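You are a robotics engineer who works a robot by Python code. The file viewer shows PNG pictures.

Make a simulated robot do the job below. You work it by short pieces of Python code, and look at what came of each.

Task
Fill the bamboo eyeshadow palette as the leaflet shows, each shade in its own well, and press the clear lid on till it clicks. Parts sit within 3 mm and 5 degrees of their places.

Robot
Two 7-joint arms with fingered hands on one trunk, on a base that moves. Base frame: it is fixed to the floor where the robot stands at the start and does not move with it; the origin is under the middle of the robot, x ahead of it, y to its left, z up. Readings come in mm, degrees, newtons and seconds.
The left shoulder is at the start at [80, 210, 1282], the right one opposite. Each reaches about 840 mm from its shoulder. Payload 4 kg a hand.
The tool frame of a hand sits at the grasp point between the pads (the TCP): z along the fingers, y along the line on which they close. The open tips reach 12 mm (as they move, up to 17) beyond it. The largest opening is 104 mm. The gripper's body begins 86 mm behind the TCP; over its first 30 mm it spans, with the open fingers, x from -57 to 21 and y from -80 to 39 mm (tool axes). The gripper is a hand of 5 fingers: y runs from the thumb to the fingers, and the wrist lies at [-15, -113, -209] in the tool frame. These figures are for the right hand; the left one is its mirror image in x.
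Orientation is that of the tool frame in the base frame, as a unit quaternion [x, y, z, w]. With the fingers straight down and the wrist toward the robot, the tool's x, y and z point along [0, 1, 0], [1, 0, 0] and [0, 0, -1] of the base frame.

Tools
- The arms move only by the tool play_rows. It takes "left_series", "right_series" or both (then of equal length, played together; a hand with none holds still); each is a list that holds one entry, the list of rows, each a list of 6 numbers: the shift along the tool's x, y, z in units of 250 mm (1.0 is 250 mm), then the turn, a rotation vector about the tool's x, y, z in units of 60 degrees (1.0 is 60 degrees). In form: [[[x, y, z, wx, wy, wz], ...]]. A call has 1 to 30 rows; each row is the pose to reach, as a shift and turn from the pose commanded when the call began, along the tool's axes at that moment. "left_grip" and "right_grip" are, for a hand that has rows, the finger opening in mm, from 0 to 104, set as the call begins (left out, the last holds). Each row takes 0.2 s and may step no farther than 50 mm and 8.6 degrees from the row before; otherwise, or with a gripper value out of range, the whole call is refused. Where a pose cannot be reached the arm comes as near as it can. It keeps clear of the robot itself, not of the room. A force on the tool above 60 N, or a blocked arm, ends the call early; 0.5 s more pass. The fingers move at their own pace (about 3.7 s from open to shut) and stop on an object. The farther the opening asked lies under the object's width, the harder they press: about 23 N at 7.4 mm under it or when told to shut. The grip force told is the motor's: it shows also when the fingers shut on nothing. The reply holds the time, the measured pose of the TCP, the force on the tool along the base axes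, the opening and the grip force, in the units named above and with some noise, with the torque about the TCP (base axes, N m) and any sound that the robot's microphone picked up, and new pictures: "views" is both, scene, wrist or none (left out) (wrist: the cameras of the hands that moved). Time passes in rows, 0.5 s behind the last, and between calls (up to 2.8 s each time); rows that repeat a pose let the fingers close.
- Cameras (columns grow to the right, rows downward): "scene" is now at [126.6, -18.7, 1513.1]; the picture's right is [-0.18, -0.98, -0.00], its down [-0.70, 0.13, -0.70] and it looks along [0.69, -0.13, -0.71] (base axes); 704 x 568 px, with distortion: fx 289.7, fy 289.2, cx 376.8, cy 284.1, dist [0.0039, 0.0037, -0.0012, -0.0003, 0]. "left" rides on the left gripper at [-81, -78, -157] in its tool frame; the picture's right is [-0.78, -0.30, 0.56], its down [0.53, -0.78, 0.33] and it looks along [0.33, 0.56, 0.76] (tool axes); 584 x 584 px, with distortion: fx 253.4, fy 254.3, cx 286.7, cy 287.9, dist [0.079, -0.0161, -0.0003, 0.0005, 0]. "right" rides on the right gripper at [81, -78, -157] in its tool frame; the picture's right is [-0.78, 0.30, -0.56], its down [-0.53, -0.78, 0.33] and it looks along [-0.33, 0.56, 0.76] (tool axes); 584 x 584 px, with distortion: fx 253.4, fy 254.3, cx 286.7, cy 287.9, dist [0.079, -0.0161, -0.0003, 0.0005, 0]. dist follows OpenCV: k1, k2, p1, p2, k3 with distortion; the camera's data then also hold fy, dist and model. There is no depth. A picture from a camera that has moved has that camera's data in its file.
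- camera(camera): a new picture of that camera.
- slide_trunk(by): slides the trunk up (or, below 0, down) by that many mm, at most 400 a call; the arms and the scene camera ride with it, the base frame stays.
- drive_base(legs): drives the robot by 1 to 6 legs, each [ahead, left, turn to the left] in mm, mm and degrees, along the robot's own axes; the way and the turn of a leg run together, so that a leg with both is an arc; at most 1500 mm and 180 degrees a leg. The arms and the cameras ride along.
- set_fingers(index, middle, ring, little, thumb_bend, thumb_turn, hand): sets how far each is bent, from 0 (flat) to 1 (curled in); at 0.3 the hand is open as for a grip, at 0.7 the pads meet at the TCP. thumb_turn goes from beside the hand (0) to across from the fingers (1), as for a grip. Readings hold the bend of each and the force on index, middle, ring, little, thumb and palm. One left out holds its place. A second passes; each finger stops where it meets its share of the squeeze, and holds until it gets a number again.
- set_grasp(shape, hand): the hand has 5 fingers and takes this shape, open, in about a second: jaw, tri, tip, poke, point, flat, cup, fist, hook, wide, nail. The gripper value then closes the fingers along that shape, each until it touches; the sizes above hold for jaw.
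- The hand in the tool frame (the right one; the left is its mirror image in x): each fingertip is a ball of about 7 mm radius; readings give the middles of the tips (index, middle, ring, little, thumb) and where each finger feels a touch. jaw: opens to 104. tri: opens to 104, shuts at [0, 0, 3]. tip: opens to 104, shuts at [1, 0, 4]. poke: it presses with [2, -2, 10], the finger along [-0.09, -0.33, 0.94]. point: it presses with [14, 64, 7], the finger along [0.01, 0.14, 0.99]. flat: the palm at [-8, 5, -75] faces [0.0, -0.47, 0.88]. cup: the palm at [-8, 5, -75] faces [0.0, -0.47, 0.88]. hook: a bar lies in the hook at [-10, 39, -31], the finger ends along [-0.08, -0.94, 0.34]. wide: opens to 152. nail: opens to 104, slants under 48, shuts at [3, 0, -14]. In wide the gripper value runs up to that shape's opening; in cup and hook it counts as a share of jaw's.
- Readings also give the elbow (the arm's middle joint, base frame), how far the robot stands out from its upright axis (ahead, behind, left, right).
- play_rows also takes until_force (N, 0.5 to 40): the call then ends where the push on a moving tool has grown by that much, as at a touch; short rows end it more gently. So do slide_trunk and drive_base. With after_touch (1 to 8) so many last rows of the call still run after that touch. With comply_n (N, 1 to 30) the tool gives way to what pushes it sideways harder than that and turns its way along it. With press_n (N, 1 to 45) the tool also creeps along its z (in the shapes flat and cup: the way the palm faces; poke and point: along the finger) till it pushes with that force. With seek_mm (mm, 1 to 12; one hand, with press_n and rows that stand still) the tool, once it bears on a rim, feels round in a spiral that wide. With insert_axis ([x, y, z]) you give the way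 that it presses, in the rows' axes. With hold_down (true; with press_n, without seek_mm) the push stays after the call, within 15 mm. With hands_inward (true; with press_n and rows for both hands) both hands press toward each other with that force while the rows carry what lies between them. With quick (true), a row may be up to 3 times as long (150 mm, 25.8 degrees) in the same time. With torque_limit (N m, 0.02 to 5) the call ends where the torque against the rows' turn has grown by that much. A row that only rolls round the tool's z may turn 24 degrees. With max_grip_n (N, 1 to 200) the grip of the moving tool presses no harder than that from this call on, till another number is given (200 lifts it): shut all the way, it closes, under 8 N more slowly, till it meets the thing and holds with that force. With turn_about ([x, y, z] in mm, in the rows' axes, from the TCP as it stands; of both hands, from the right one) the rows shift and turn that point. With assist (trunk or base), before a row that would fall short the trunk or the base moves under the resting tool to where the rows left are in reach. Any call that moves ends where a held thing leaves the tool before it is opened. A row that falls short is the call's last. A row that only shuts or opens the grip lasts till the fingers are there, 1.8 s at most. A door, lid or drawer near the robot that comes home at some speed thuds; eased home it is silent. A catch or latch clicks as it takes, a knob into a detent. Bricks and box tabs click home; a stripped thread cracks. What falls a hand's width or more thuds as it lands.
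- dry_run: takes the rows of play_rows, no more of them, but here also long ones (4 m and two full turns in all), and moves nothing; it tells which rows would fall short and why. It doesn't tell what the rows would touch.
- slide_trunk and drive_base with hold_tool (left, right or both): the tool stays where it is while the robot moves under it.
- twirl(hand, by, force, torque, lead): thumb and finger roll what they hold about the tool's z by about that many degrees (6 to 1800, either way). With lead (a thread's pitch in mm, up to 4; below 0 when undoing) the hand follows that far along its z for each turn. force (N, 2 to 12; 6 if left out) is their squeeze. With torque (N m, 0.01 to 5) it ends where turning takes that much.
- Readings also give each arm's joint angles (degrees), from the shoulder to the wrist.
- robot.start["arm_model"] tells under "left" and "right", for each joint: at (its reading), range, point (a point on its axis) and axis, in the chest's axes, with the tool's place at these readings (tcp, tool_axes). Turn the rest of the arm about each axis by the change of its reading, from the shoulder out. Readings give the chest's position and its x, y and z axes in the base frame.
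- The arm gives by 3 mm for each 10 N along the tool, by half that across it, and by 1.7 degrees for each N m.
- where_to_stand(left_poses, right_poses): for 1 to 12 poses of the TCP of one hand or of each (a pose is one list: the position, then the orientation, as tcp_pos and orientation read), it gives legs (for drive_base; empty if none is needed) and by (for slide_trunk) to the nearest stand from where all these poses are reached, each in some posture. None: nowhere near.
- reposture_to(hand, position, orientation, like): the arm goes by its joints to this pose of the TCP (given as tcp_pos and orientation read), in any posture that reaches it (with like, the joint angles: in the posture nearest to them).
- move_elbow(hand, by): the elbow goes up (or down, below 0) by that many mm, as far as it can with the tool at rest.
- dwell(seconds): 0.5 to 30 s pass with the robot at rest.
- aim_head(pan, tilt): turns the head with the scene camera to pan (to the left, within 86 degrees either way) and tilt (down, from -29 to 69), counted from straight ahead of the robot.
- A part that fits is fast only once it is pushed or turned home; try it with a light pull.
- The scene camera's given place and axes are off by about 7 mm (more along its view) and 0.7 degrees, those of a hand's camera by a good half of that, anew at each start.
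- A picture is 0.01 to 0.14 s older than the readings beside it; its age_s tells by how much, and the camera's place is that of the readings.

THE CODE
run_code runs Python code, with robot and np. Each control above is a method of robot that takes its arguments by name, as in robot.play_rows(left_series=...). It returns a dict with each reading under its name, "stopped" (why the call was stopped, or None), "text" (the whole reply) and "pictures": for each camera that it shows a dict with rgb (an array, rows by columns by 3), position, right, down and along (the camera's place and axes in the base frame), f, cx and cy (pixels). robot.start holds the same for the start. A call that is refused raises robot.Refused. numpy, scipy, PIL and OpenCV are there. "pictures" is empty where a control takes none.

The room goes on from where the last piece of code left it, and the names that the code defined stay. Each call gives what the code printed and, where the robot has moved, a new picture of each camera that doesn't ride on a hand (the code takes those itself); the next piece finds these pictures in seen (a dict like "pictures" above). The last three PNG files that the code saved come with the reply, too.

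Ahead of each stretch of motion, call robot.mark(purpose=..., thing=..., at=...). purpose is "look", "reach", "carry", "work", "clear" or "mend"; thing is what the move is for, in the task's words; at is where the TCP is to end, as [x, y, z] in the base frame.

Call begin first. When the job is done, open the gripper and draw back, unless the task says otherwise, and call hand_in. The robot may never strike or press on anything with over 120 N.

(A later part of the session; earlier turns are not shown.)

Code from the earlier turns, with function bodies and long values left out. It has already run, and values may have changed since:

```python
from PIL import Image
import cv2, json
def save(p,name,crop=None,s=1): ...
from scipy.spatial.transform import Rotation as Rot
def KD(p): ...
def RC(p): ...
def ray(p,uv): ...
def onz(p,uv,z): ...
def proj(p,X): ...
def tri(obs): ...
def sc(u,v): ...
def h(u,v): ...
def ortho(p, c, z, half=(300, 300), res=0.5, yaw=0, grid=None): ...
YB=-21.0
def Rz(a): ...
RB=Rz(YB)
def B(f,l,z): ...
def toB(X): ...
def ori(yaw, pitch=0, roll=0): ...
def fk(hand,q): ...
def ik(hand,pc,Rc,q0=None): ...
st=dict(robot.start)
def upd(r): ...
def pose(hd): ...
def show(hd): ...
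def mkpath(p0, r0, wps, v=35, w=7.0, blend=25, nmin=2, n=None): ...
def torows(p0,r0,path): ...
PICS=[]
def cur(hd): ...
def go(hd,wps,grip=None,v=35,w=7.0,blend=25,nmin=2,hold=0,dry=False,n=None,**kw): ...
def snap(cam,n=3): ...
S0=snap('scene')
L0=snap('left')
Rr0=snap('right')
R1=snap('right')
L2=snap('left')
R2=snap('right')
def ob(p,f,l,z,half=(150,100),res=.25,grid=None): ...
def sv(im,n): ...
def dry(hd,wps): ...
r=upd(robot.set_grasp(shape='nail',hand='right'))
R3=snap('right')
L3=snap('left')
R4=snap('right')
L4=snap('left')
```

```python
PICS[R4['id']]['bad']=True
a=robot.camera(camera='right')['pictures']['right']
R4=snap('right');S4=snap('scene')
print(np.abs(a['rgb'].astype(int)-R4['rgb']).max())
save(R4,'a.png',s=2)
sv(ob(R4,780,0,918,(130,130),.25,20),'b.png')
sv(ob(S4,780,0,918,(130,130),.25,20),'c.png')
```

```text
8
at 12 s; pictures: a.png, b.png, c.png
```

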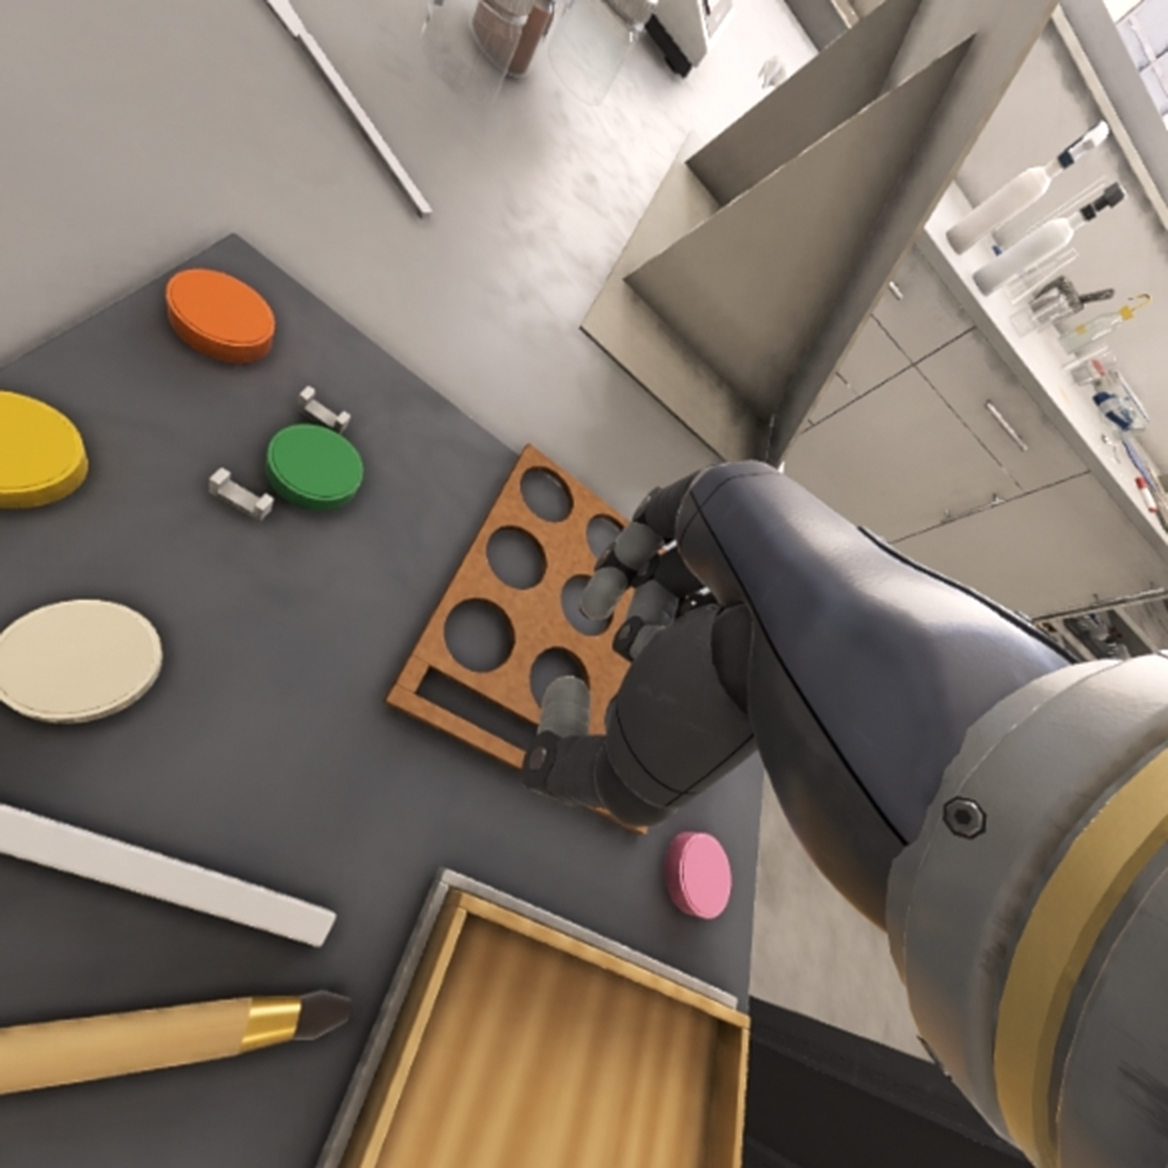

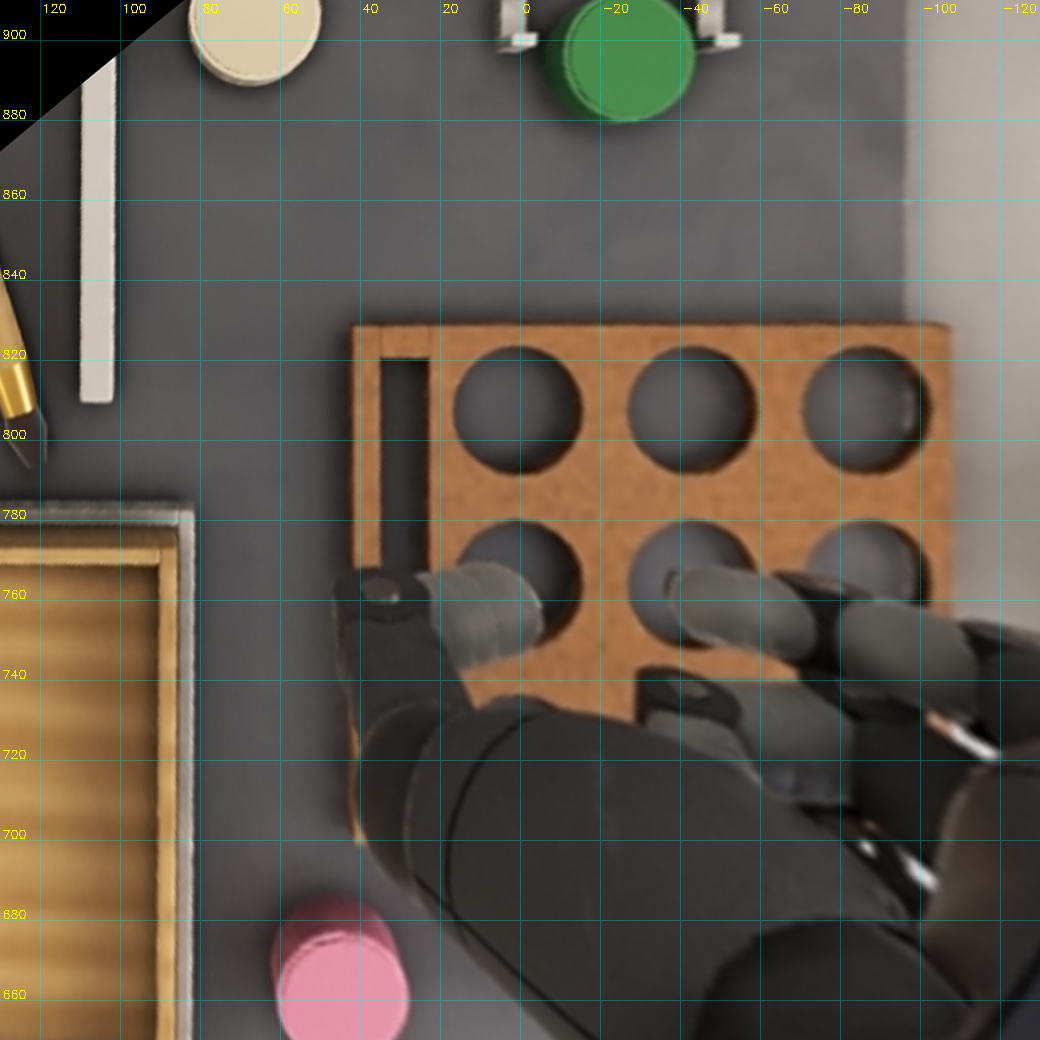

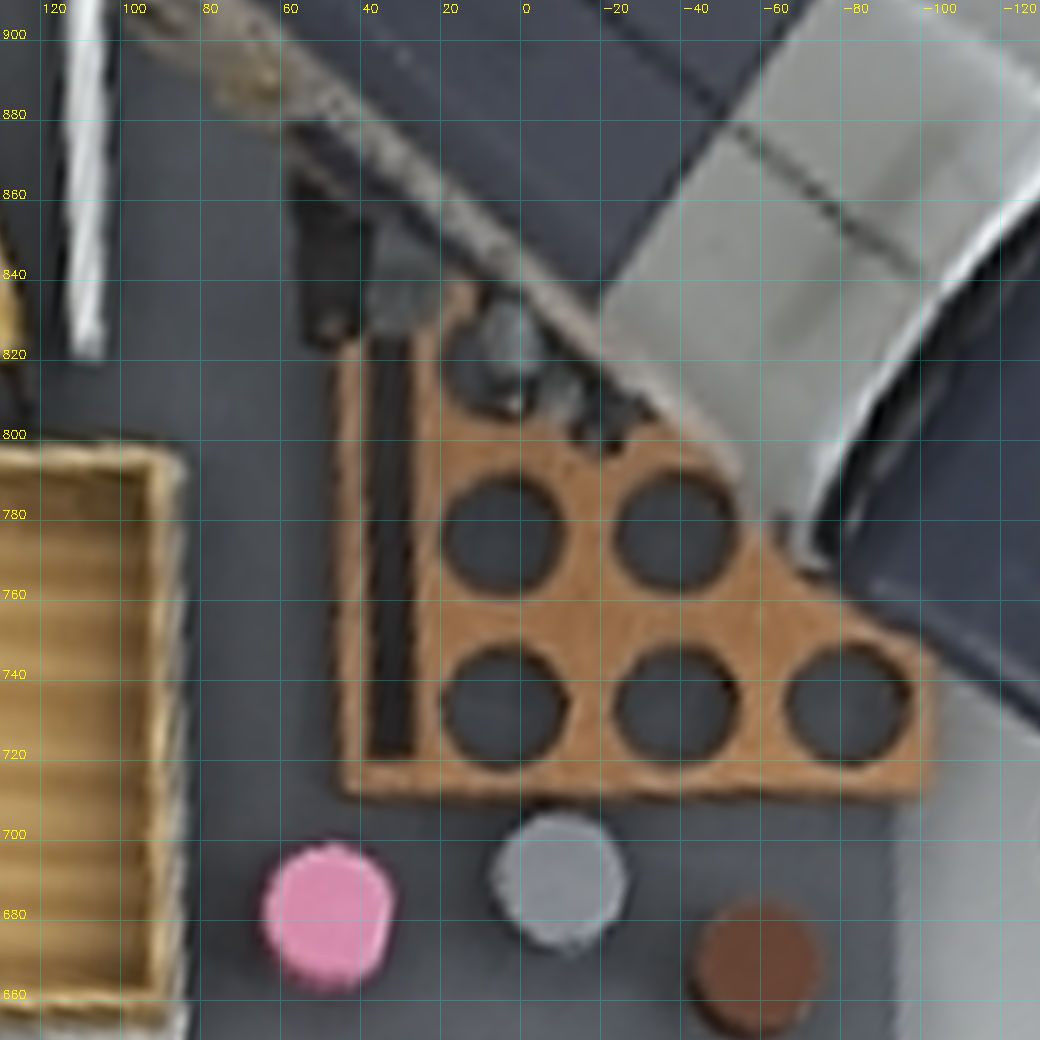

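```python
for i in range(3):
    a=robot.camera(camera='right')['pictures']['right'];print(a['position'],a['along']*100)
for p in PICS:
    if p['cam']!='scene':
        hd=p['cam'];t=np.array(p['st'][hd+'_tcp_pos']);r=Rot.from_quat(p['st'][hd+'_orientation'])
        print(p['id'],hd,r.inv().apply(p['position']-t),np.degrees((r.inv()*Rot.from_matrix(RC(p))).as_rotvec()))
sv(ob(R3,800,80,918,(190,190),.3,20),'a.png')
sv(ob(R4,800,80,918,(190,190),.3,20),'b.png')
save(R4,'c.png',(150,200,400,584),3.5)
```

```text
[ 837.2 -223.5 1113.1] [-51.08 -40.36 -75.9 ]
[ 837.2 -223.5 1113.1] [-51.08 -40.36 -75.9 ]
[ 837.2 -223.5 1113.1] [-51.08 -40.36 -75.9 ]
1 left [ -81.96  -77.54 -155.81] [ -38.45  -38.72 -143.67]
2 right [  81.32  -77.02 -158.78] [-38.65  38.53 143.65]
4 right [  81.02  -76.72 -157.08] [-38.51  38.54 143.69]
6 left [ -82.42  -78.57 -158.23] [ -38.42  -38.54 -143.61]
7 right [  81.4   -78.89 -157.56] [-38.59  38.54 143.65]
8 right [  79.64  -76.67 -158.33] [-38.72  38.5  143.74]
10 left [ -82.13  -79.74 -155.83] [ -38.47  -38.53 -143.66]
11 right [  80.77  -77.46 -157.74] [-38.53  38.62 143.59]
13 left [ -82.5   -79.79 -155.64] [ -38.65  -38.45 -143.59]
14 right [  80.76  -77.39 -157.81] [-38.51  38.64 143.57]
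at 12 s; pictures: a.png, b.png, c.png
```

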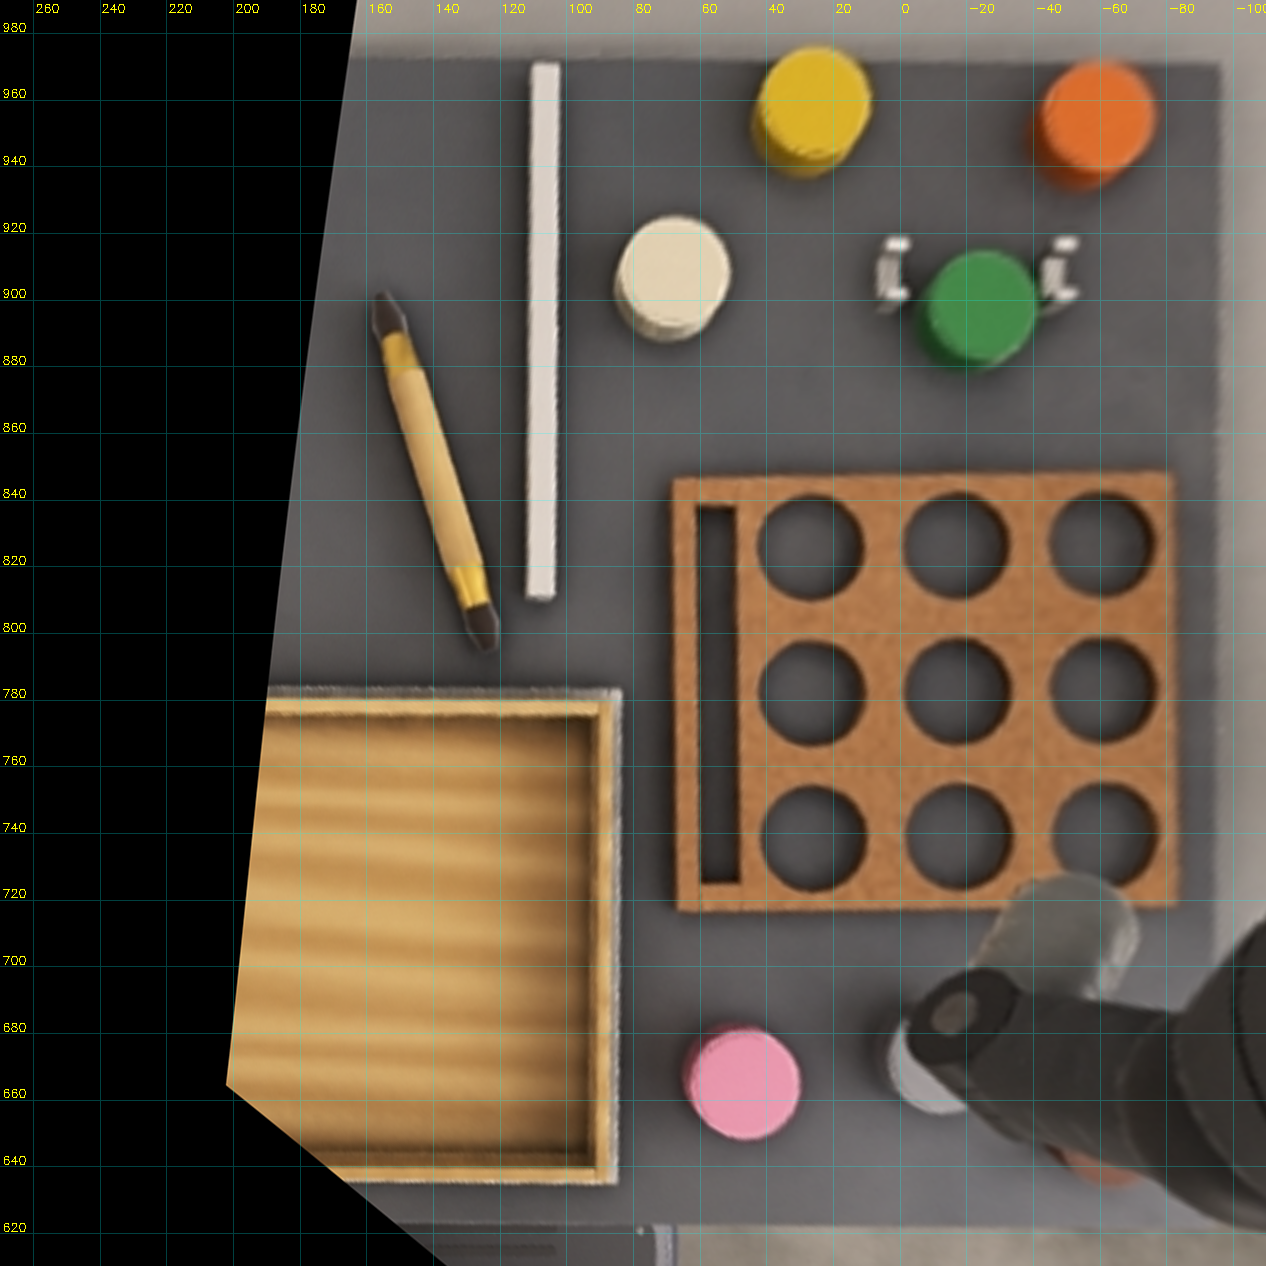

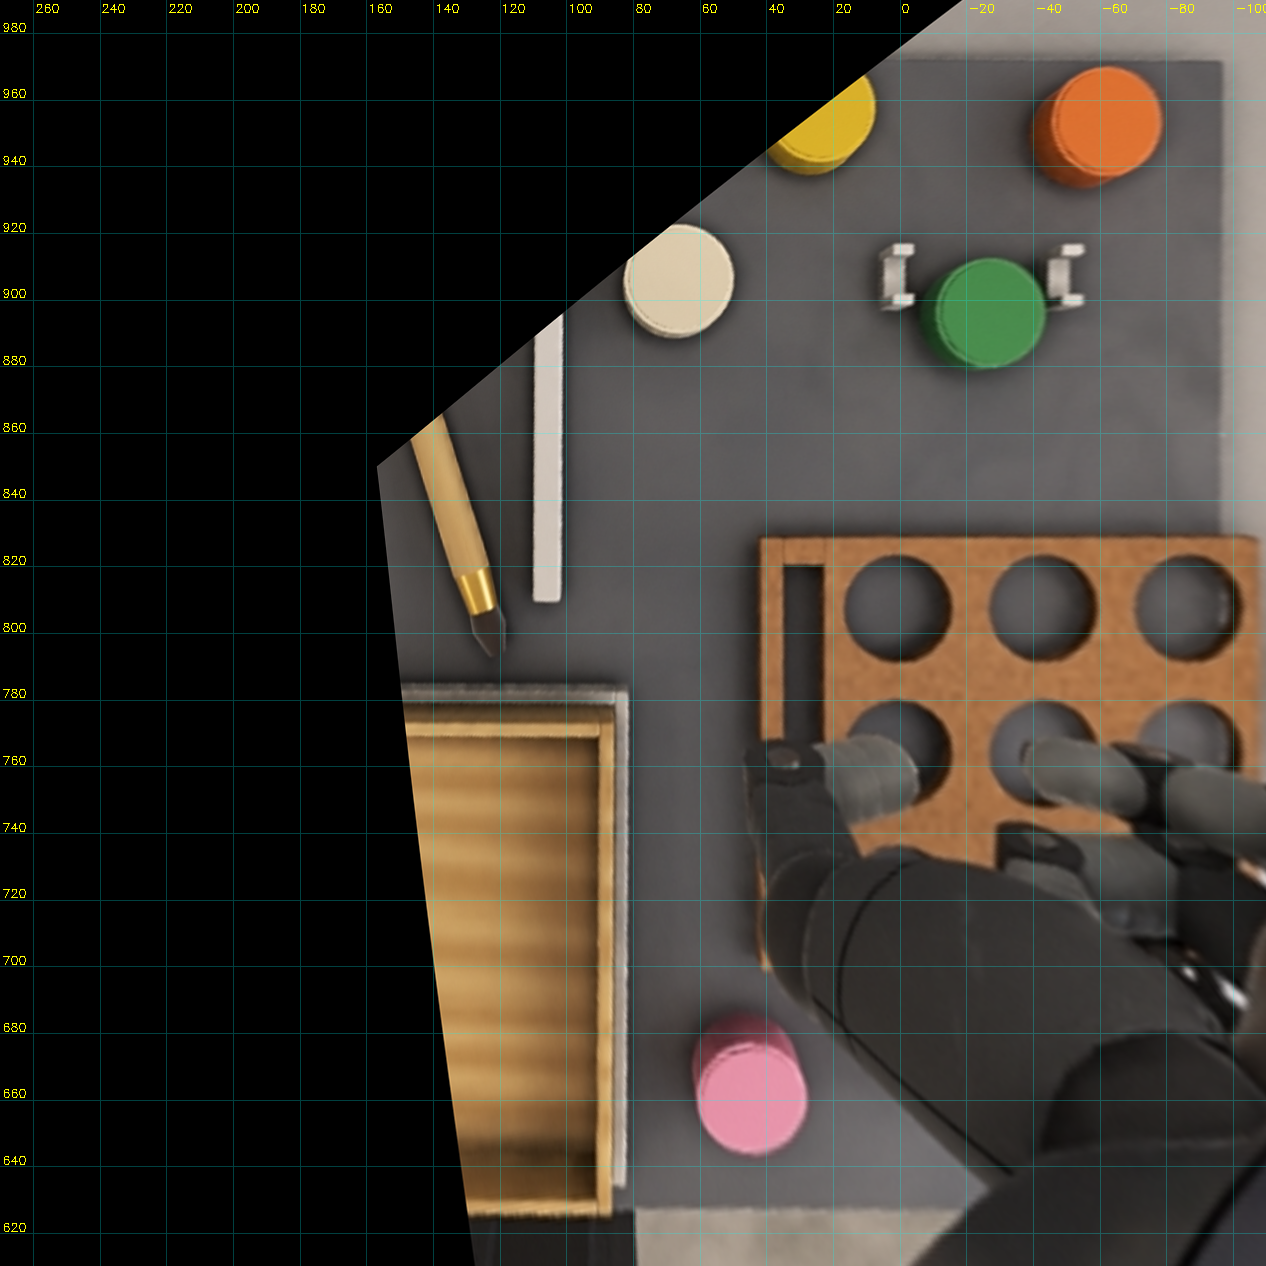

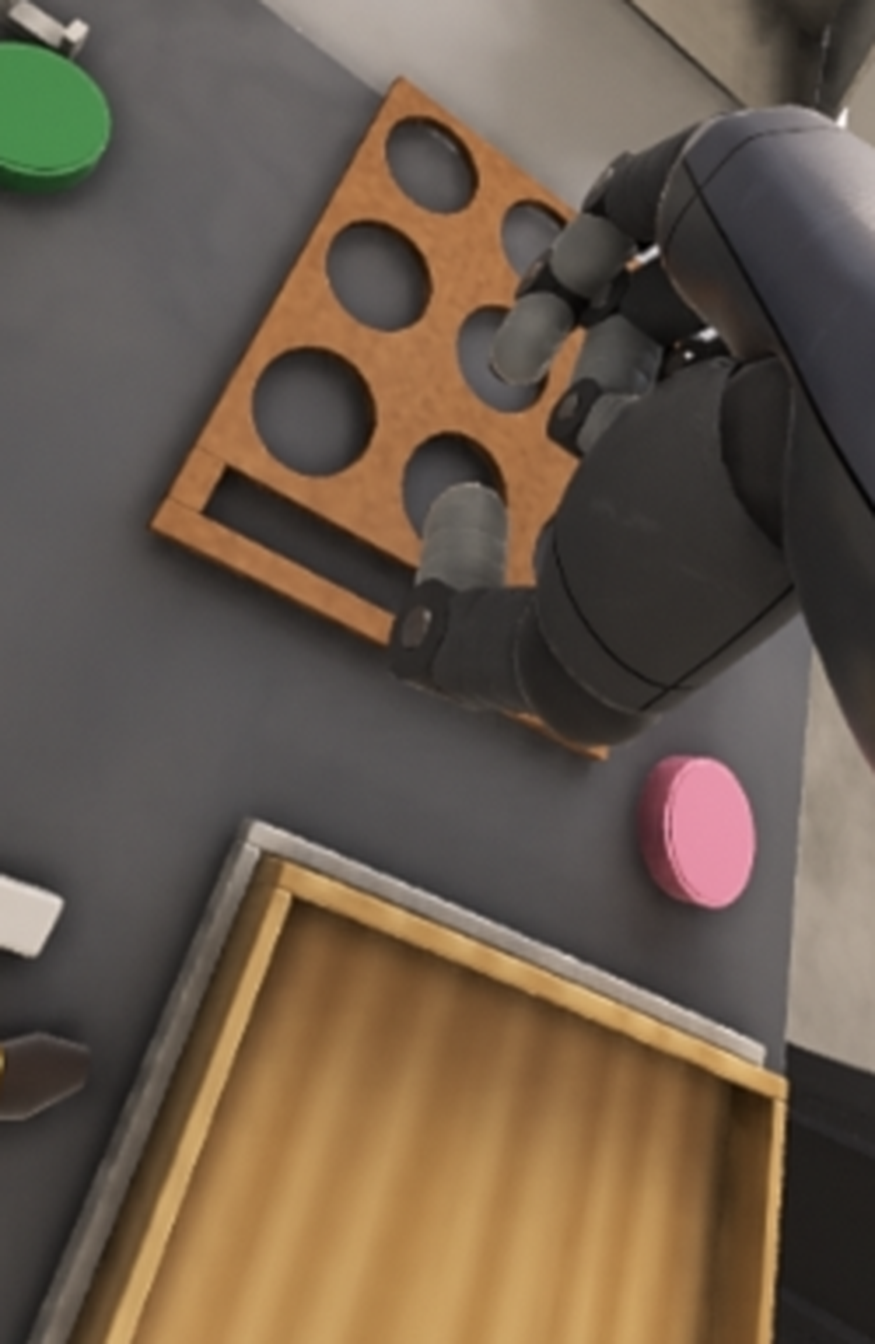

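```python
from scipy.ndimage import map_coordinates, gaussian_filter1d
RBm=RB.as_matrix()
PR=dict(zm=915.,zp=925.,rp=15.5,zi=919.,rh=16.2,pit=43.4,ia=64.9,il=84.5,ir=64.9,s0=65.,s1=77.,sa=56.5,
 i0f=782.,i0l=-15.,i0a=.5,i1f=764.,i1l=-41.,i1a=0.,tf=708.,tl=170.,ta=-.4,zt=930.,tha=66.,thb=76.,tw=4.,
 zr=921.,rw=4.,rf0=810.,rf1=970.,r0=110.,r1=210.,r2=294.,r3=394.,ra=-.4,mf0=621.,mf1=972.,ml0=-92.,ml1=434.)
PAN=dict(cream=(904,73),yellow=(953,31),orange=(949,-51),green=(895,-18),pink=(667,50),grey=(674,-8),brown=(652,-56),blue=(760,403),red=(726,337),purple=(667,344),black=(674,402))
for k,v in PAN.items():PR[k+'f'],PR[k+'l']=map(float,v)
for c in('left','right','scene'):
    for i in range(6):PR[c+str(i)]=0.
    PR[c+'b']=0.
def campose(p,P):
    c=p['cam'];R=RBm.T@RC(p);o=RBm.T@p['position']
    o=o+R@np.array([P[c+'0'],P[c+'1'],P[c+'2']]);R=R@cv2.Rodrigues(np.radians([P[c+'3'],P[c+'4'],P[c+'5']]))[0]
    k='p%d_'%p['id']
    if k+'0' in P:
        o=o+np.array([P[k+'0'],P[k+'1'],P[k+'2']]);R=R@cv2.Rodrigues(np.radians([P[k+'3'],P[k+'4'],P[k+'5']]))[0]
    return o,R
def cor(p,P=None):
    o,R=campose(p,P or PR);q=dict(p);q['position']=RBm@o;q['right'],q['down'],q['along']=(RBm@R).T;return q
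def pj(p,oR,X):
    Xc=(X-oR[0])@oR[1];D=p['dist']
    x=Xc[:,0]/Xc[:,2];y=Xc[:,1]/Xc[:,2];r2=x*x+y*y;k=1+D[0]*r2+D[1]*r2*r2
    uv=np.c_[p['f']*(x*k+2*D[2]*x*y+D[3]*(r2+2*x*x))+p['cx'],p['fy']*(y*k+D[2]*(r2+2*y*y)+2*D[3]*x*y)+p['cy']]
    uv[(Xc[:,2]<=0)|(r2>4.5)]=-1000;return uv
AN=np.linspace(0,2*np.pi,36,endpoint=False);UC=np.c_[np.cos(AN),np.sin(AN),0*AN]
def circ(f,l,z,r,sg=1): return np.array([f,l,z])+r*UC,sg*UC
def rect(f0,f1,l0,l1,z,nf=20,nl=20,sg=1):
    X=[];N=[]
    for t in (np.arange(nf)+1)/(nf+1): X+=[[f0+t*(f1-f0),l0,z],[f0+t*(f1-f0),l1,z]];N+=[[0,-1,0],[0,1,0]]
    for t in (np.arange(nl)+1)/(nl+1): X+=[[f0,l0+t*(l1-l0),z],[f1,l0+t*(l1-l0),z]];N+=[[-1,0,0],[1,0,0]]
    return np.array(X,float),sg*np.array(N,float)
def cat(L): return np.vstack([a for a,b in L]),np.vstack([b for a,b in L])
def tf(XN,f,l,a,z=0):
    a=np.radians(a);M=np.array([[np.cos(a),-np.sin(a),0],[np.sin(a),np.cos(a),0],[0,0,1]]);return XN[0]@M.T+[f,l,z],XN[1]@M.T
def ins_local(P): return cat([circ(i*P['pit'],j*P['pit'],0,P['rh'],-1) for i in(-1,0,1) for j in(-1,0,1)]+[rect(-P['ia'],P['ia'],-P['ir'],P['il'],0),rect(-P['sa'],P['sa'],P['s0'],P['s1'],0,16,2,-1)])
def curve(n,P):
    if n in PAN: return circ(P[n+'f'],P[n+'l'],P['zp'],P['rp'])
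    if n[:-2] in PAN and n[-2:]=='_b': return circ(P[n[:-2]+'f'],P[n[:-2]+'l'],P['zm'],P['rp'])
    if n in('i0','i1'): return tf(ins_local(P),P[n+'f'],P[n+'l'],P[n+'a'],P['zi'])
    if n=='tray':
        a,b,w=P['tha'],P['thb'],P['tw'];return tf(cat([rect(-a,a,-b,b,0,sg=-1),rect(-a-w,a+w,-b-w,b+w,0)]),P['tf'],P['tl'],P['ta'],P['zt'])
    if n in('r0','r1','r2','r3'):
        X,N=rect(P['rf0']-890,P['rf1']-890,P[n]-170-P['rw'],P[n]-170+P['rw'],0,20,1);return tf((X,N),890,170,P['ra'],P['zr'])
    if n=='mat': return tf(rect(P['mf0']-890,P['mf1']-890,P['ml0']-170,P['ml1']-170,0,30,40),890,170,P['ra'],P['zm'])
    return XC[n](P)
XC={}
HP=np.array([(575,520),(690,455),(790,455),(1168,640),(1168,1168),(980,1168),(880,940),(750,770),(660,840),(470,870),(470,790),(535,660)])/2
def handmask(p):
    m=np.zeros(p['rgb'].shape[:2],np.uint8)
    if 'mask' in p: return p['mask']
    if p['cam']=='right': cv2.fillPoly(m,[HP.astype(np.int32)],1)
    if p['cam']=='left': q=HP.copy();q[:,0]=571-q[:,0];q[:,1]+=4;cv2.fillPoly(m,[q.astype(np.int32)],1)
    return m
def measure(p,n,P,rng=3.):
    oR=campose(p,P);X,N=curve(n,P);uv=pj(p,oR,X)
    T=np.cross(N,[0,0,1.]);t=pj(p,oR,X+.2*T)-uv;nn=np.c_[t[:,1],-t[:,0]];nn/=np.linalg.norm(nn,axis=1)[:,None]+1e-9
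    nn*=np.sign(np.sum(nn*(pj(p,oR,X+.2*N)-uv),1))[:,None]
    H,W=p['rgb'].shape[:2];ok=(uv[:,0]>6)&(uv[:,0]<W-7)&(uv[:,1]>6)&(uv[:,1]<H-7)
    ui=np.clip(uv.round().astype(int),0,[W-1,H-1]);ok&=handmask(p)[ui[:,1],ui[:,0]]==0
    v=oR[0]-X;v/=np.linalg.norm(v,axis=1)[:,None];face=np.sum(v*N,1)
    base=n.split('_')[0]
    if n.endswith('_b'): ok&=face>0.03
    elif base in PAN or n[0]=='r' or n=='mat': ok&=face<0.0
    elif n=='tray': ok&=(face<0)|(N[:,1]>-.5)
    s=np.arange(-rng-2.5,rng+2.51,.25);out=[]
    img=p.setdefault('fl',p['rgb'].astype(np.float32))
    idx=np.where(ok)[0]
    if len(idx)==0:return None
    pts=uv[idx,None,:]+s[None,:,None]*nn[idx,None,:]
    prof=cv2.remap(img,pts[...,0].astype(np.float32),pts[...,1].astype(np.float32),cv2.INTER_CUBIC,borderMode=cv2.BORDER_REPLICATE)
    for j,i in enumerate(idx):
        pr=prof[j]
        if base in PAN:
            w=pr[:6].mean(0)-pr[-6:].mean(0)
            if n.endswith('_b'): w=w-w.mean()*.8
            if np.linalg.norm(w)<15: continue
        elif n=='mat': w=-np.ones(3)
        elif n=='tray': w=np.array([1,.5,-.9])
        elif n[0]=='i': w=np.array([1,.4,-.3])
        else: w=np.ones(3)
        g=-gaussian_filter1d(pr@(w/np.linalg.norm(w)),2,order=1)*4
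        m=np.abs(s)<=rng;k=np.argmax(np.where(m,g,-1e9))
        if g[k]<8 or g[k]<g[k-1] or g[k]<g[k+1]: continue
        d=s[k]+.25*.5*(g[k-1]-g[k+1])/(g[k-1]-2*g[k]+g[k+1]-1e-9)
        out.append((i,*(uv[i]+d*nn[i]),*nn[i]))
    if len(out)<4:return None
    o=np.array(out);return dict(p=p,n=n,i=o[:,0].astype(int),uv=o[:,1:3],nn=o[:,3:5],w=(.5 if n.endswith('_b') else 1)*(.5 if p['cam']=='scene' else 1),pol=-1 if n=='mat' else (0 if n.endswith('_b') else 1))
def resid(M,P):
    cc={};cp={};R=[]
    for m in M:
        p=m['p']
        if m['n'] not in cc:cc[m['n']]=curve(m['n'],P)[0]
        if p['id'] not in cp:cp[p['id']]=campose(p,P)
        R.append(m['w']*(np.sum((pj(p,cp[p['id']],cc[m['n']][m['i']])-m['uv'])*m['nn'],1)+m['pol']*P[p['cam']+'b']))
    return R
def fit(views,free,rngs=(4,2,1.5),prior={},verb=True):
    for rng in rngs:
        M=[m for p,ns in views for n in ns for m in [measure(p,n,PR,rng)] if m]
        x0=np.array([PR[k] for k in free]);mu=np.array([prior.get(k,(PR[k],10))[0] for k in free]);sg=np.array([prior.get(k,(0,10))[1] for k in free])
        x=x0.copy()
        def f(x):
            P=dict(PR);P.update(zip(free,x));return np.concatenate(resid(M,P))
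        J=None
        for it in range(8):
            r=f(x)
            if it in(0,3):J=np.array([(f(x+.01*e)-r)/.01 for e in np.eye(len(x))]).T
            w=1/(1+(r/(rng*.2))**2)/.6**2
            A=J.T@(J*w[:,None])+np.diag(1/sg**2);x=x-np.linalg.solve(A,J.T@(w*r)+(x-mu)/sg**2)
        PR.update(zip(free,map(float,x)))
    r=f(x);sd=np.sqrt(np.diag(np.linalg.inv(A)))
    if verb:print('n',len(r),'med',np.median(abs(r)).round(3),' '.join('%s=%.2f(%.2f)'%(k,PR[k],s) for k,s in zip(free,sd) if not(k[0]=='p' and k[1].isdigit())))
    return M
def overlay(p,ns,crop=None,s=2,M=None):
    crop=crop or (0,0,p['rgb'].shape[1],p['rgb'].shape[0])
    im=np.ascontiguousarray(cv2.resize(p['rgb'][crop[1]:crop[3],crop[0]:crop[2]],None,fx=s,fy=s,interpolation=cv2.INTER_CUBIC))
    for n in ns:
        for u in pj(p,campose(p,PR),curve(n,PR)[0] if isinstance(n,str) else np.array(n,float).reshape(-1,3)):
            cv2.circle(im,tuple(int(round(x)) for x in (u-crop[:2]+.5)*s-.5),1,(0,255,255),-1)
    return im
PN=[k for k in PAN if k not in('black',)];PNB=[k+'_b' for k in PN if k not in('grey','brown')]
STAT=['tray','r0','r1','mat']
views=[(p,PN+PNB+STAT+['i0']) for p in (Rr0,R1,R2,R3,L0,L2,L3,S0)]+[(R4,PN+PNB+STAT+['i1'])]
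camk=[c+str(i) for c in('left','right','scene') for i in range(6)]
prior={k:(0,(4 if k[0]!='s' else 7) if int(k[-1])<3 else (.4 if k[0]!='s' else .7)) for k in camk}
prior.update({c+'b':(0,.3) for c in('left','right','scene')})
pos=[k+a for k in PN for a in'fl']+['i0f','i0l','i0a','i1f','i1l','i1a','tf','tl','ta','r0','r1','ra']
M=fit([(p,[n for n in ns if n!='tray']) for p,ns in views],camk,(7,5,4),prior)
M=fit(views,camk+pos+['zm','zp','zi','zt','zr','mf0','mf1','ml0','ml1'],(3,2),prior)
dims=['zm','zp','zi','zt','zr','mf0','mf1','ml0','ml1','rp','rh','pit','ia','il','ir','s0','s1','sa','tha','thb','tw','rw','rf0','rf1','leftb','rightb','sceneb']
M=fit(views,camk+pos+dims,(2,1.5),prior)
for p,ns in views: print(p['id'],p['cam'],np.median(abs(np.concatenate(resid([m for m in M if m['p'] is p],PR)))).round(2))
sv(overlay(R4,views[-1][1]),'a.png');sv(overlay(R2,views[0][1]),'b.png');sv(overlay(L2,views[0][1]),'c.png')
```

```text
n 4334 med 0.482 left0=-0.87(0.65) left1=0.96(0.39) left2=6.41(0.43) left3=-0.12(0.04) left4=0.40(0.08) left5=-0.06(0.02) right0=-4.57(0.13) right1=0.72(0.11) right2=-0.68(0.10) right3=-0.09(0.01) right4=0.82(0.02) right5=-0.15(0.02) scene0=3.27(2.84) scene1=4.11(2.40) scene2=-15.61(1.36) scene3=-0.10(0.15) scene4=-0.00(0.17) scene5=-0.00(0.08)
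n 5111 med 0.238 left0=-5.44(1.38) left1=1.85(0.84) left2=2.83(1.78) left3=-0.33(0.03) left4=0.56(0.08) left5=-0.11(0.03) right0=1.49(1.28) right1=4.80(0.79) right2=-5.98(1.72) right3=0.16(0.02) right4=0.02(0.03) right5=-0.20(0.02) scene0=-1.04(2.69) scene1=6.65(2.68) scene2=-27.06(1.97) scene3=-0.06(0.15) scene4=0.12(0.16) scene5=-0.03(0.08) creamf=902.32(0.21) creaml=72.36(0.17) yellowf=952.23(0.22) yellowl=30.69(0.19) orangef=950.00(0.21) orangel=-52.61(0.22) greenf=893.35(0.23) greenl=-18.65(0.25) pinkf=661.19(0.20) pinkl=50.90(0.17) greyf=668.84(0.26) greyl=-7.18(0.25) brownf=646.88(0.32) brownl=-57.19(0.30) bluef=755.45(0.29) bluel=405.91(0.29) redf=722.34(0.25) redl=339.91(0.24) purplef=662.81(0.25) purplel=346.82(0.23) i0f=777.41(0.12) i0l=-13.96(0.11) i0a=0.95(0.06) i1f=762.31(0.16) i1l=-37.27(0.18) i1a=0.25(0.11) tf=703.58(0.16) tl=172.31(0.11) ta=-0.15(0.05) r0=111.64(0.15) r1=211.76(0.18) ra=-0.09(0.04) zm=915.62(2.27) zp=925.98(2.26) zi=921.23(2.26) zt=931.75(2.26) zr=923.96(2.28) mf0=614.26(0.20) mf1=972.15(0.24) ml0=-96.18(0.29) ml1=440.23(0.28)
n 4999 med 0.141 left0=-3.24(1.42) left1=4.11(0.86) left2=2.05(1.78) left3=-0.36(0.03) left4=0.28(0.08) left5=-0.15(0.03) right0=0.17(1.28) right1=6.70(0.80) right2=-6.47(1.72) right3=0.23(0.03) right4=-0.02(0.04) right5=-0.28(0.02) scene0=-0.49(2.77) scene1=10.26(2.73) scene2=-29.07(1.98) scene3=-0.01(0.15) scene4=0.01(0.17) scene5=-0.05(0.08) creamf=900.52(0.22) creaml=73.84(0.18) yellowf=950.91(0.24) yellowl=32.39(0.20) orangef=950.81(0.28) orangel=-50.84(0.25) greenf=890.96(0.24) greenl=-17.69(0.28) pinkf=658.79(0.21) pinkl=51.41(0.18) greyf=666.76(0.26) greyl=-7.05(0.24) brownf=645.03(0.38) brownl=-57.36(0.33) bluef=753.49(0.31) bluel=407.29(0.30) redf=720.22(0.27) redl=340.93(0.25) purplef=660.86(0.27) purplel=347.51(0.25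) i0f=776.51(0.12) i0l=-13.95(0.11) i0a=1.04(0.05) i1f=761.54(0.17) i1l=-36.89(0.18) i1a=0.36(0.11) tf=701.79(0.17) tl=172.89(0.14) ta=-0.05(0.05) r0=113.36(0.16) r1=212.64(0.20) ra=0.01(0.04) zm=913.68(2.27) zp=923.83(2.27) zi=918.20(2.26) zt=929.80(2.26) zr=919.94(2.29) mf0=611.91(0.22) mf1=971.46(0.27) ml0=-95.21(0.31) ml1=442.18(0.32) rp=15.66(0.07) rh=16.56(0.07) pit=44.11(0.05) ia=65.48(0.10) il=85.65(0.11) ir=65.58(0.24) s0=66.39(0.13) s1=79.11(0.12) sa=57.58(0.20) tha=66.13(0.07) thb=76.01(0.10) tw=3.93(0.12) rw=4.83(0.10) rf0=810.30(10.00) rf1=964.51(0.54) leftb=0.24(0.05) rightb=0.18(0.04) sceneb=0.08(0.05)
2 right 0.11
4 right 0.15
7 right 0.17
8 right 0.14
1 left 0.17
6 left 0.29
10 left 0.27
0 scene 0.07
14 right 0.19
at 12 s; pictures: a.png, b.png, c.png
```

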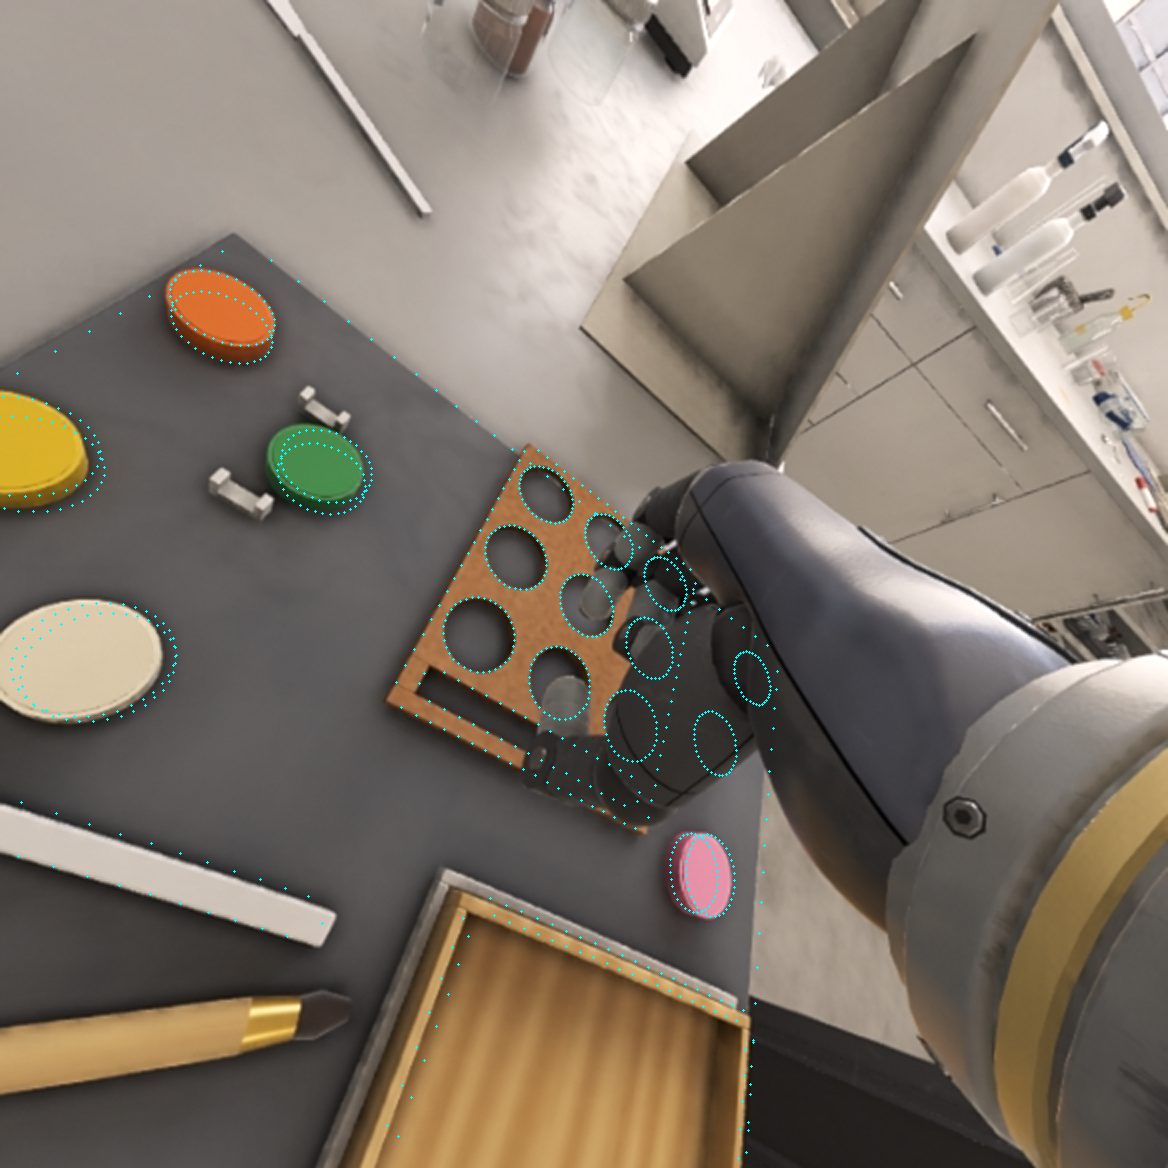

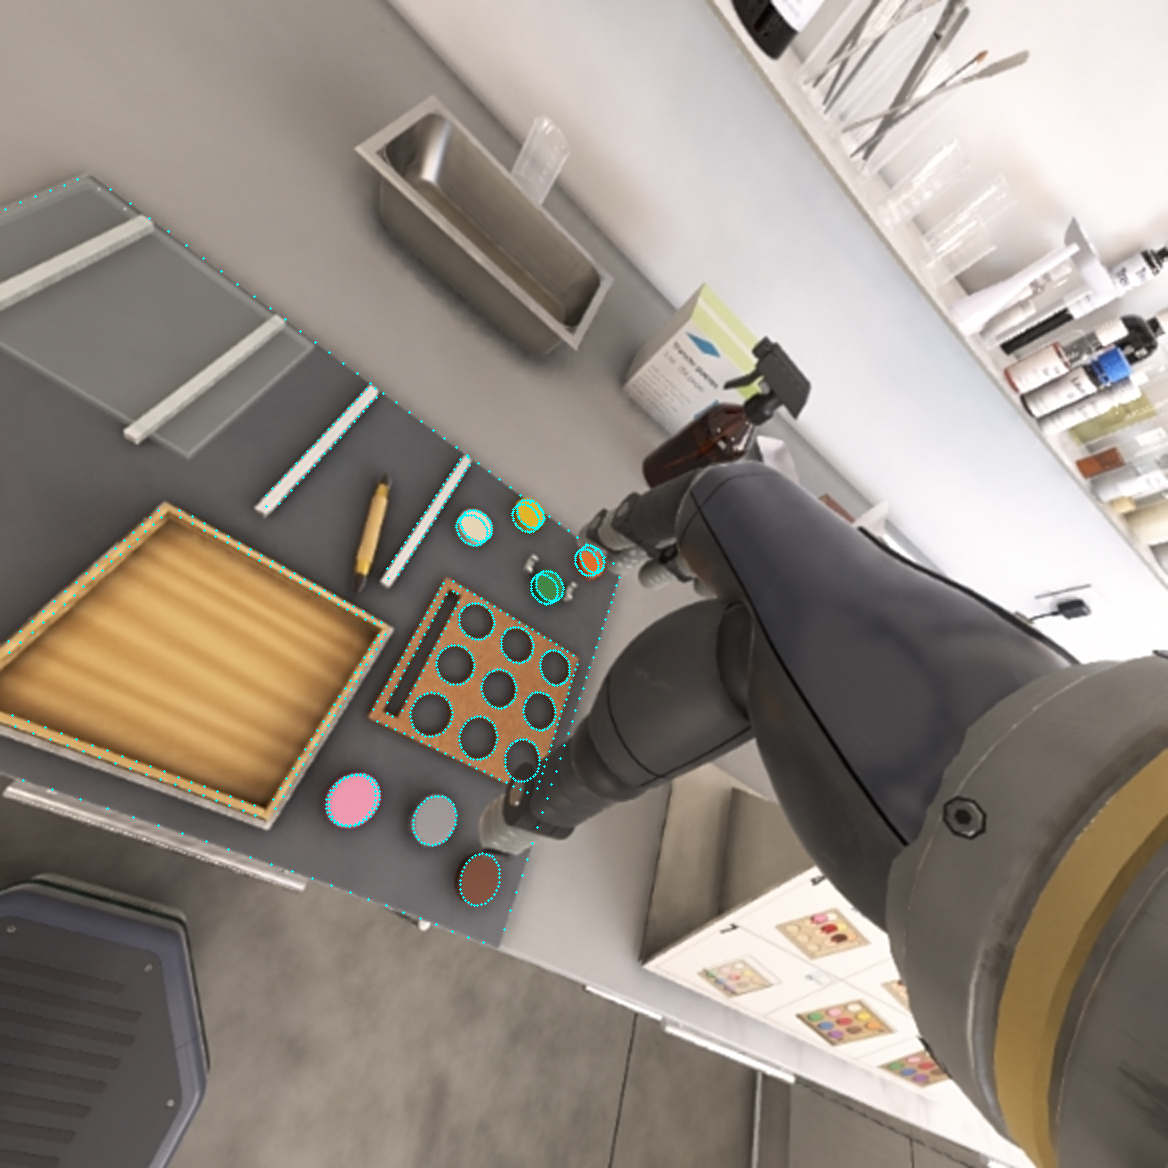

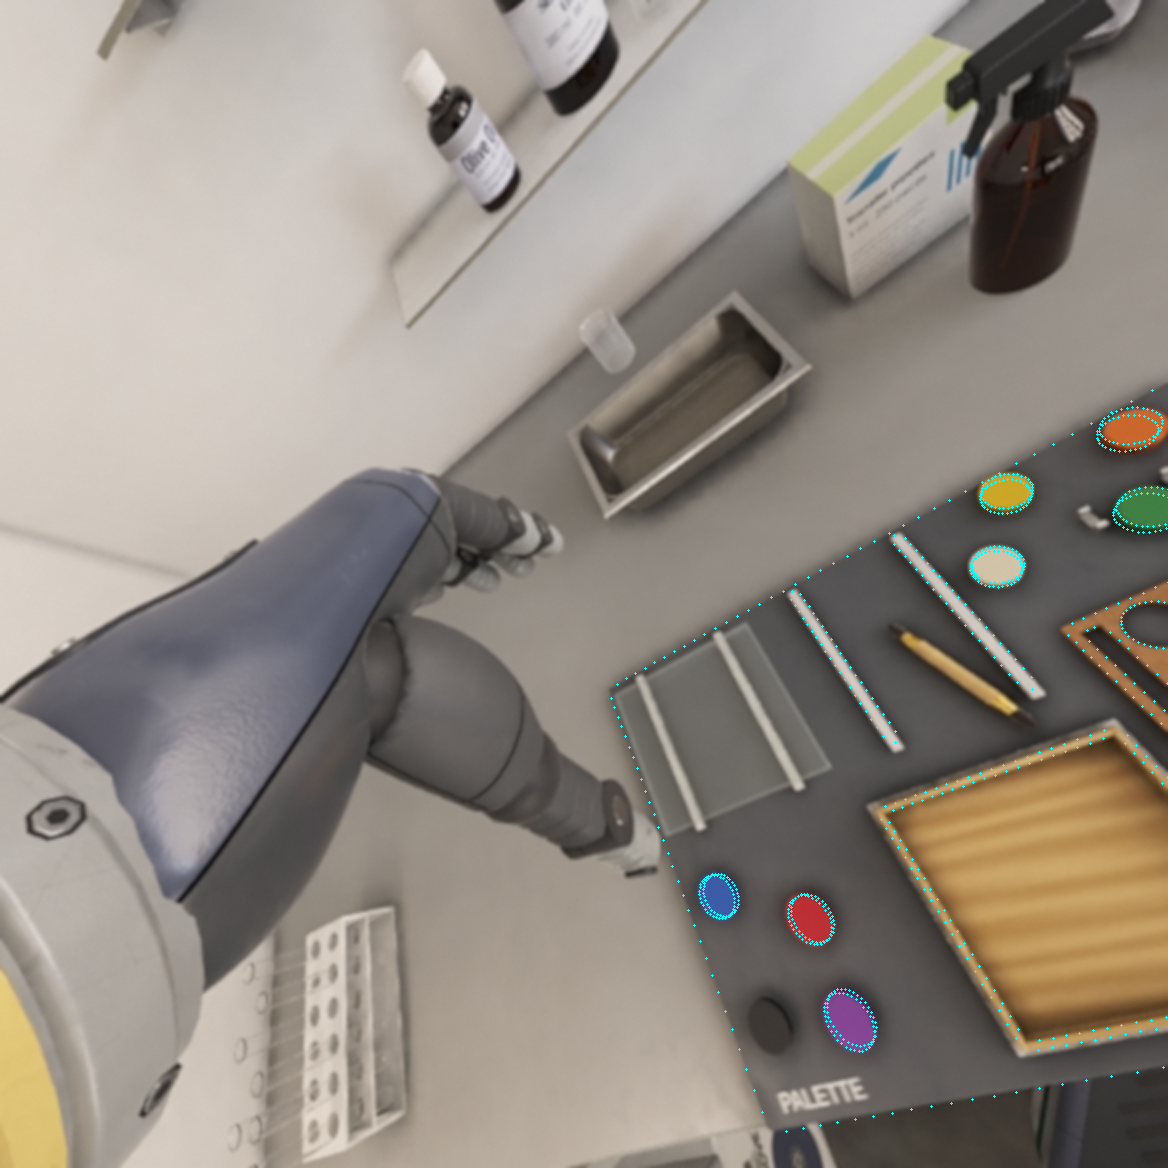

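```python
def pk(p,st_=1.0,sr=.1):
    ks=['p%d_%d'%(p['id'],i) for i in range(6)]
    for i,k in enumerate(ks): PR.setdefault(k,0.);prior[k]=(0,st_ if i<3 else sr)
    return ks
M=fit([(R4,PN+PNB+['r0','mat'])],pk(R4,5,.1),(10,8,5,3),prior)
M=fit([(R4,['i1'])],['i1f','i1l','i1a'],(8,5,3),prior)
pks=sum([pk(p,2,.1) for p,_ in views],[])
M=fit(views,camk+pos+dims+pks,(4,3,2,1.5,1.5),prior)
def rep(views,M):
  for p,ns in views: print(p['id'],p['cam'],np.median(abs(np.concatenate(resid([m for m in M if m['p'] is p],PR)))).round(2),np.array([PR.get('p%d_%d'%(p['id'],i),0) for i in range(6)]))
rep(views,M)
sv(overlay(R4,views[-1][1]),'a.png');sv(overlay(R3,views[0][1]),'b.png')
```

```text
n 166 med 0.301 
n 152 med 0.091 i1f=758.23(0.07) i1l=-37.74(0.10) i1a=0.38(0.10)
n 5050 med 0.087 left0=0.60(2.22) left1=-1.03(1.84) left2=5.17(2.18) left3=-0.30(0.13) left4=0.42(0.12) left5=0.11(0.16) right0=2.30(1.77) right1=4.00(1.52) right2=-1.54(2.04) right3=0.01(0.12) right4=0.02(0.09) right5=-0.05(0.15) scene0=-0.42(3.60) scene1=5.90(3.33) scene2=-18.02(3.49) scene3=-0.04(0.18) scene4=0.26(0.22) scene5=0.19(0.18) creamf=901.38(1.45) creaml=70.32(1.35) yellowf=951.02(1.55) yellowl=29.18(1.41) orangef=947.18(1.53) orangel=-54.11(1.39) greenf=891.52(1.38) greenl=-20.37(1.29) pinkf=662.21(1.15) pinkl=49.17(1.16) greyf=669.82(1.13) greyl=-8.69(1.13) brownf=647.51(1.18) brownl=-58.31(1.16) bluef=757.49(1.84) bluel=400.55(2.06) redf=724.57(1.66) redl=335.66(1.84) purplef=665.67(1.67) purplel=342.05(1.86) i0f=778.55(1.17) i0l=-15.95(1.14) i0a=0.75(0.19) i1f=760.05(1.15) i1l=-39.64(1.13) i1a=0.07(0.22) tf=705.48(1.30) tl=169.25(1.36) ta=-0.32(0.19) r0=108.81(1.39) r1=207.79(1.59) ra=-0.31(0.19) zm=915.53(2.66) zp=925.48(2.64) zi=919.71(2.64) zt=931.49(2.62) zr=922.53(2.66) mf0=616.59(1.34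) mf1=972.23(1.74) ml0=-97.53(1.33) ml1=434.79(2.26) rp=15.59(0.08) rh=16.44(0.09) pit=43.61(0.18) ia=64.70(0.27) il=84.61(0.35) ir=64.78(0.34) s0=65.56(0.28) s1=78.22(0.33) sa=57.02(0.30) tha=65.55(0.26) thb=75.38(0.30) tw=3.72(0.09) rw=3.95(0.09) rf0=809.90(10.00) rf1=964.54(1.77) leftb=0.30(0.04) rightb=0.23(0.04) sceneb=0.11(0.05)
2 right 0.09 [-0.82  0.89  0.27 -0.04 -0.01  0.04]
4 right 0.1 [ 1.57 -1.6  -0.42  0.04  0.01  0.01]
7 right 0.08 [-0.72 -0.92 -0.64 -0.01  0.08 -0.05]
8 right 0.09 [ 0.68  1.15  0.36  0.02 -0.06 -0.03]
1 left 0.14 [ 0.88 -0.12  0.11  0.07 -0.02  0.  ]
6 left 0.12 [-0.06 -0.41 -1.26 -0.07  0.01 -0.02]
10 left 0.11 [ 0.15  1.01  0.16 -0.01  0.04  0.02]
0 scene 0.06 [-1.36 -0.21  0.71 -0.    0.01  0.  ]
14 right 0.09 [-0.3   0.21  0.7   0.   -0.01  0.01]
at 12 s; pictures: a.png, b.png
```

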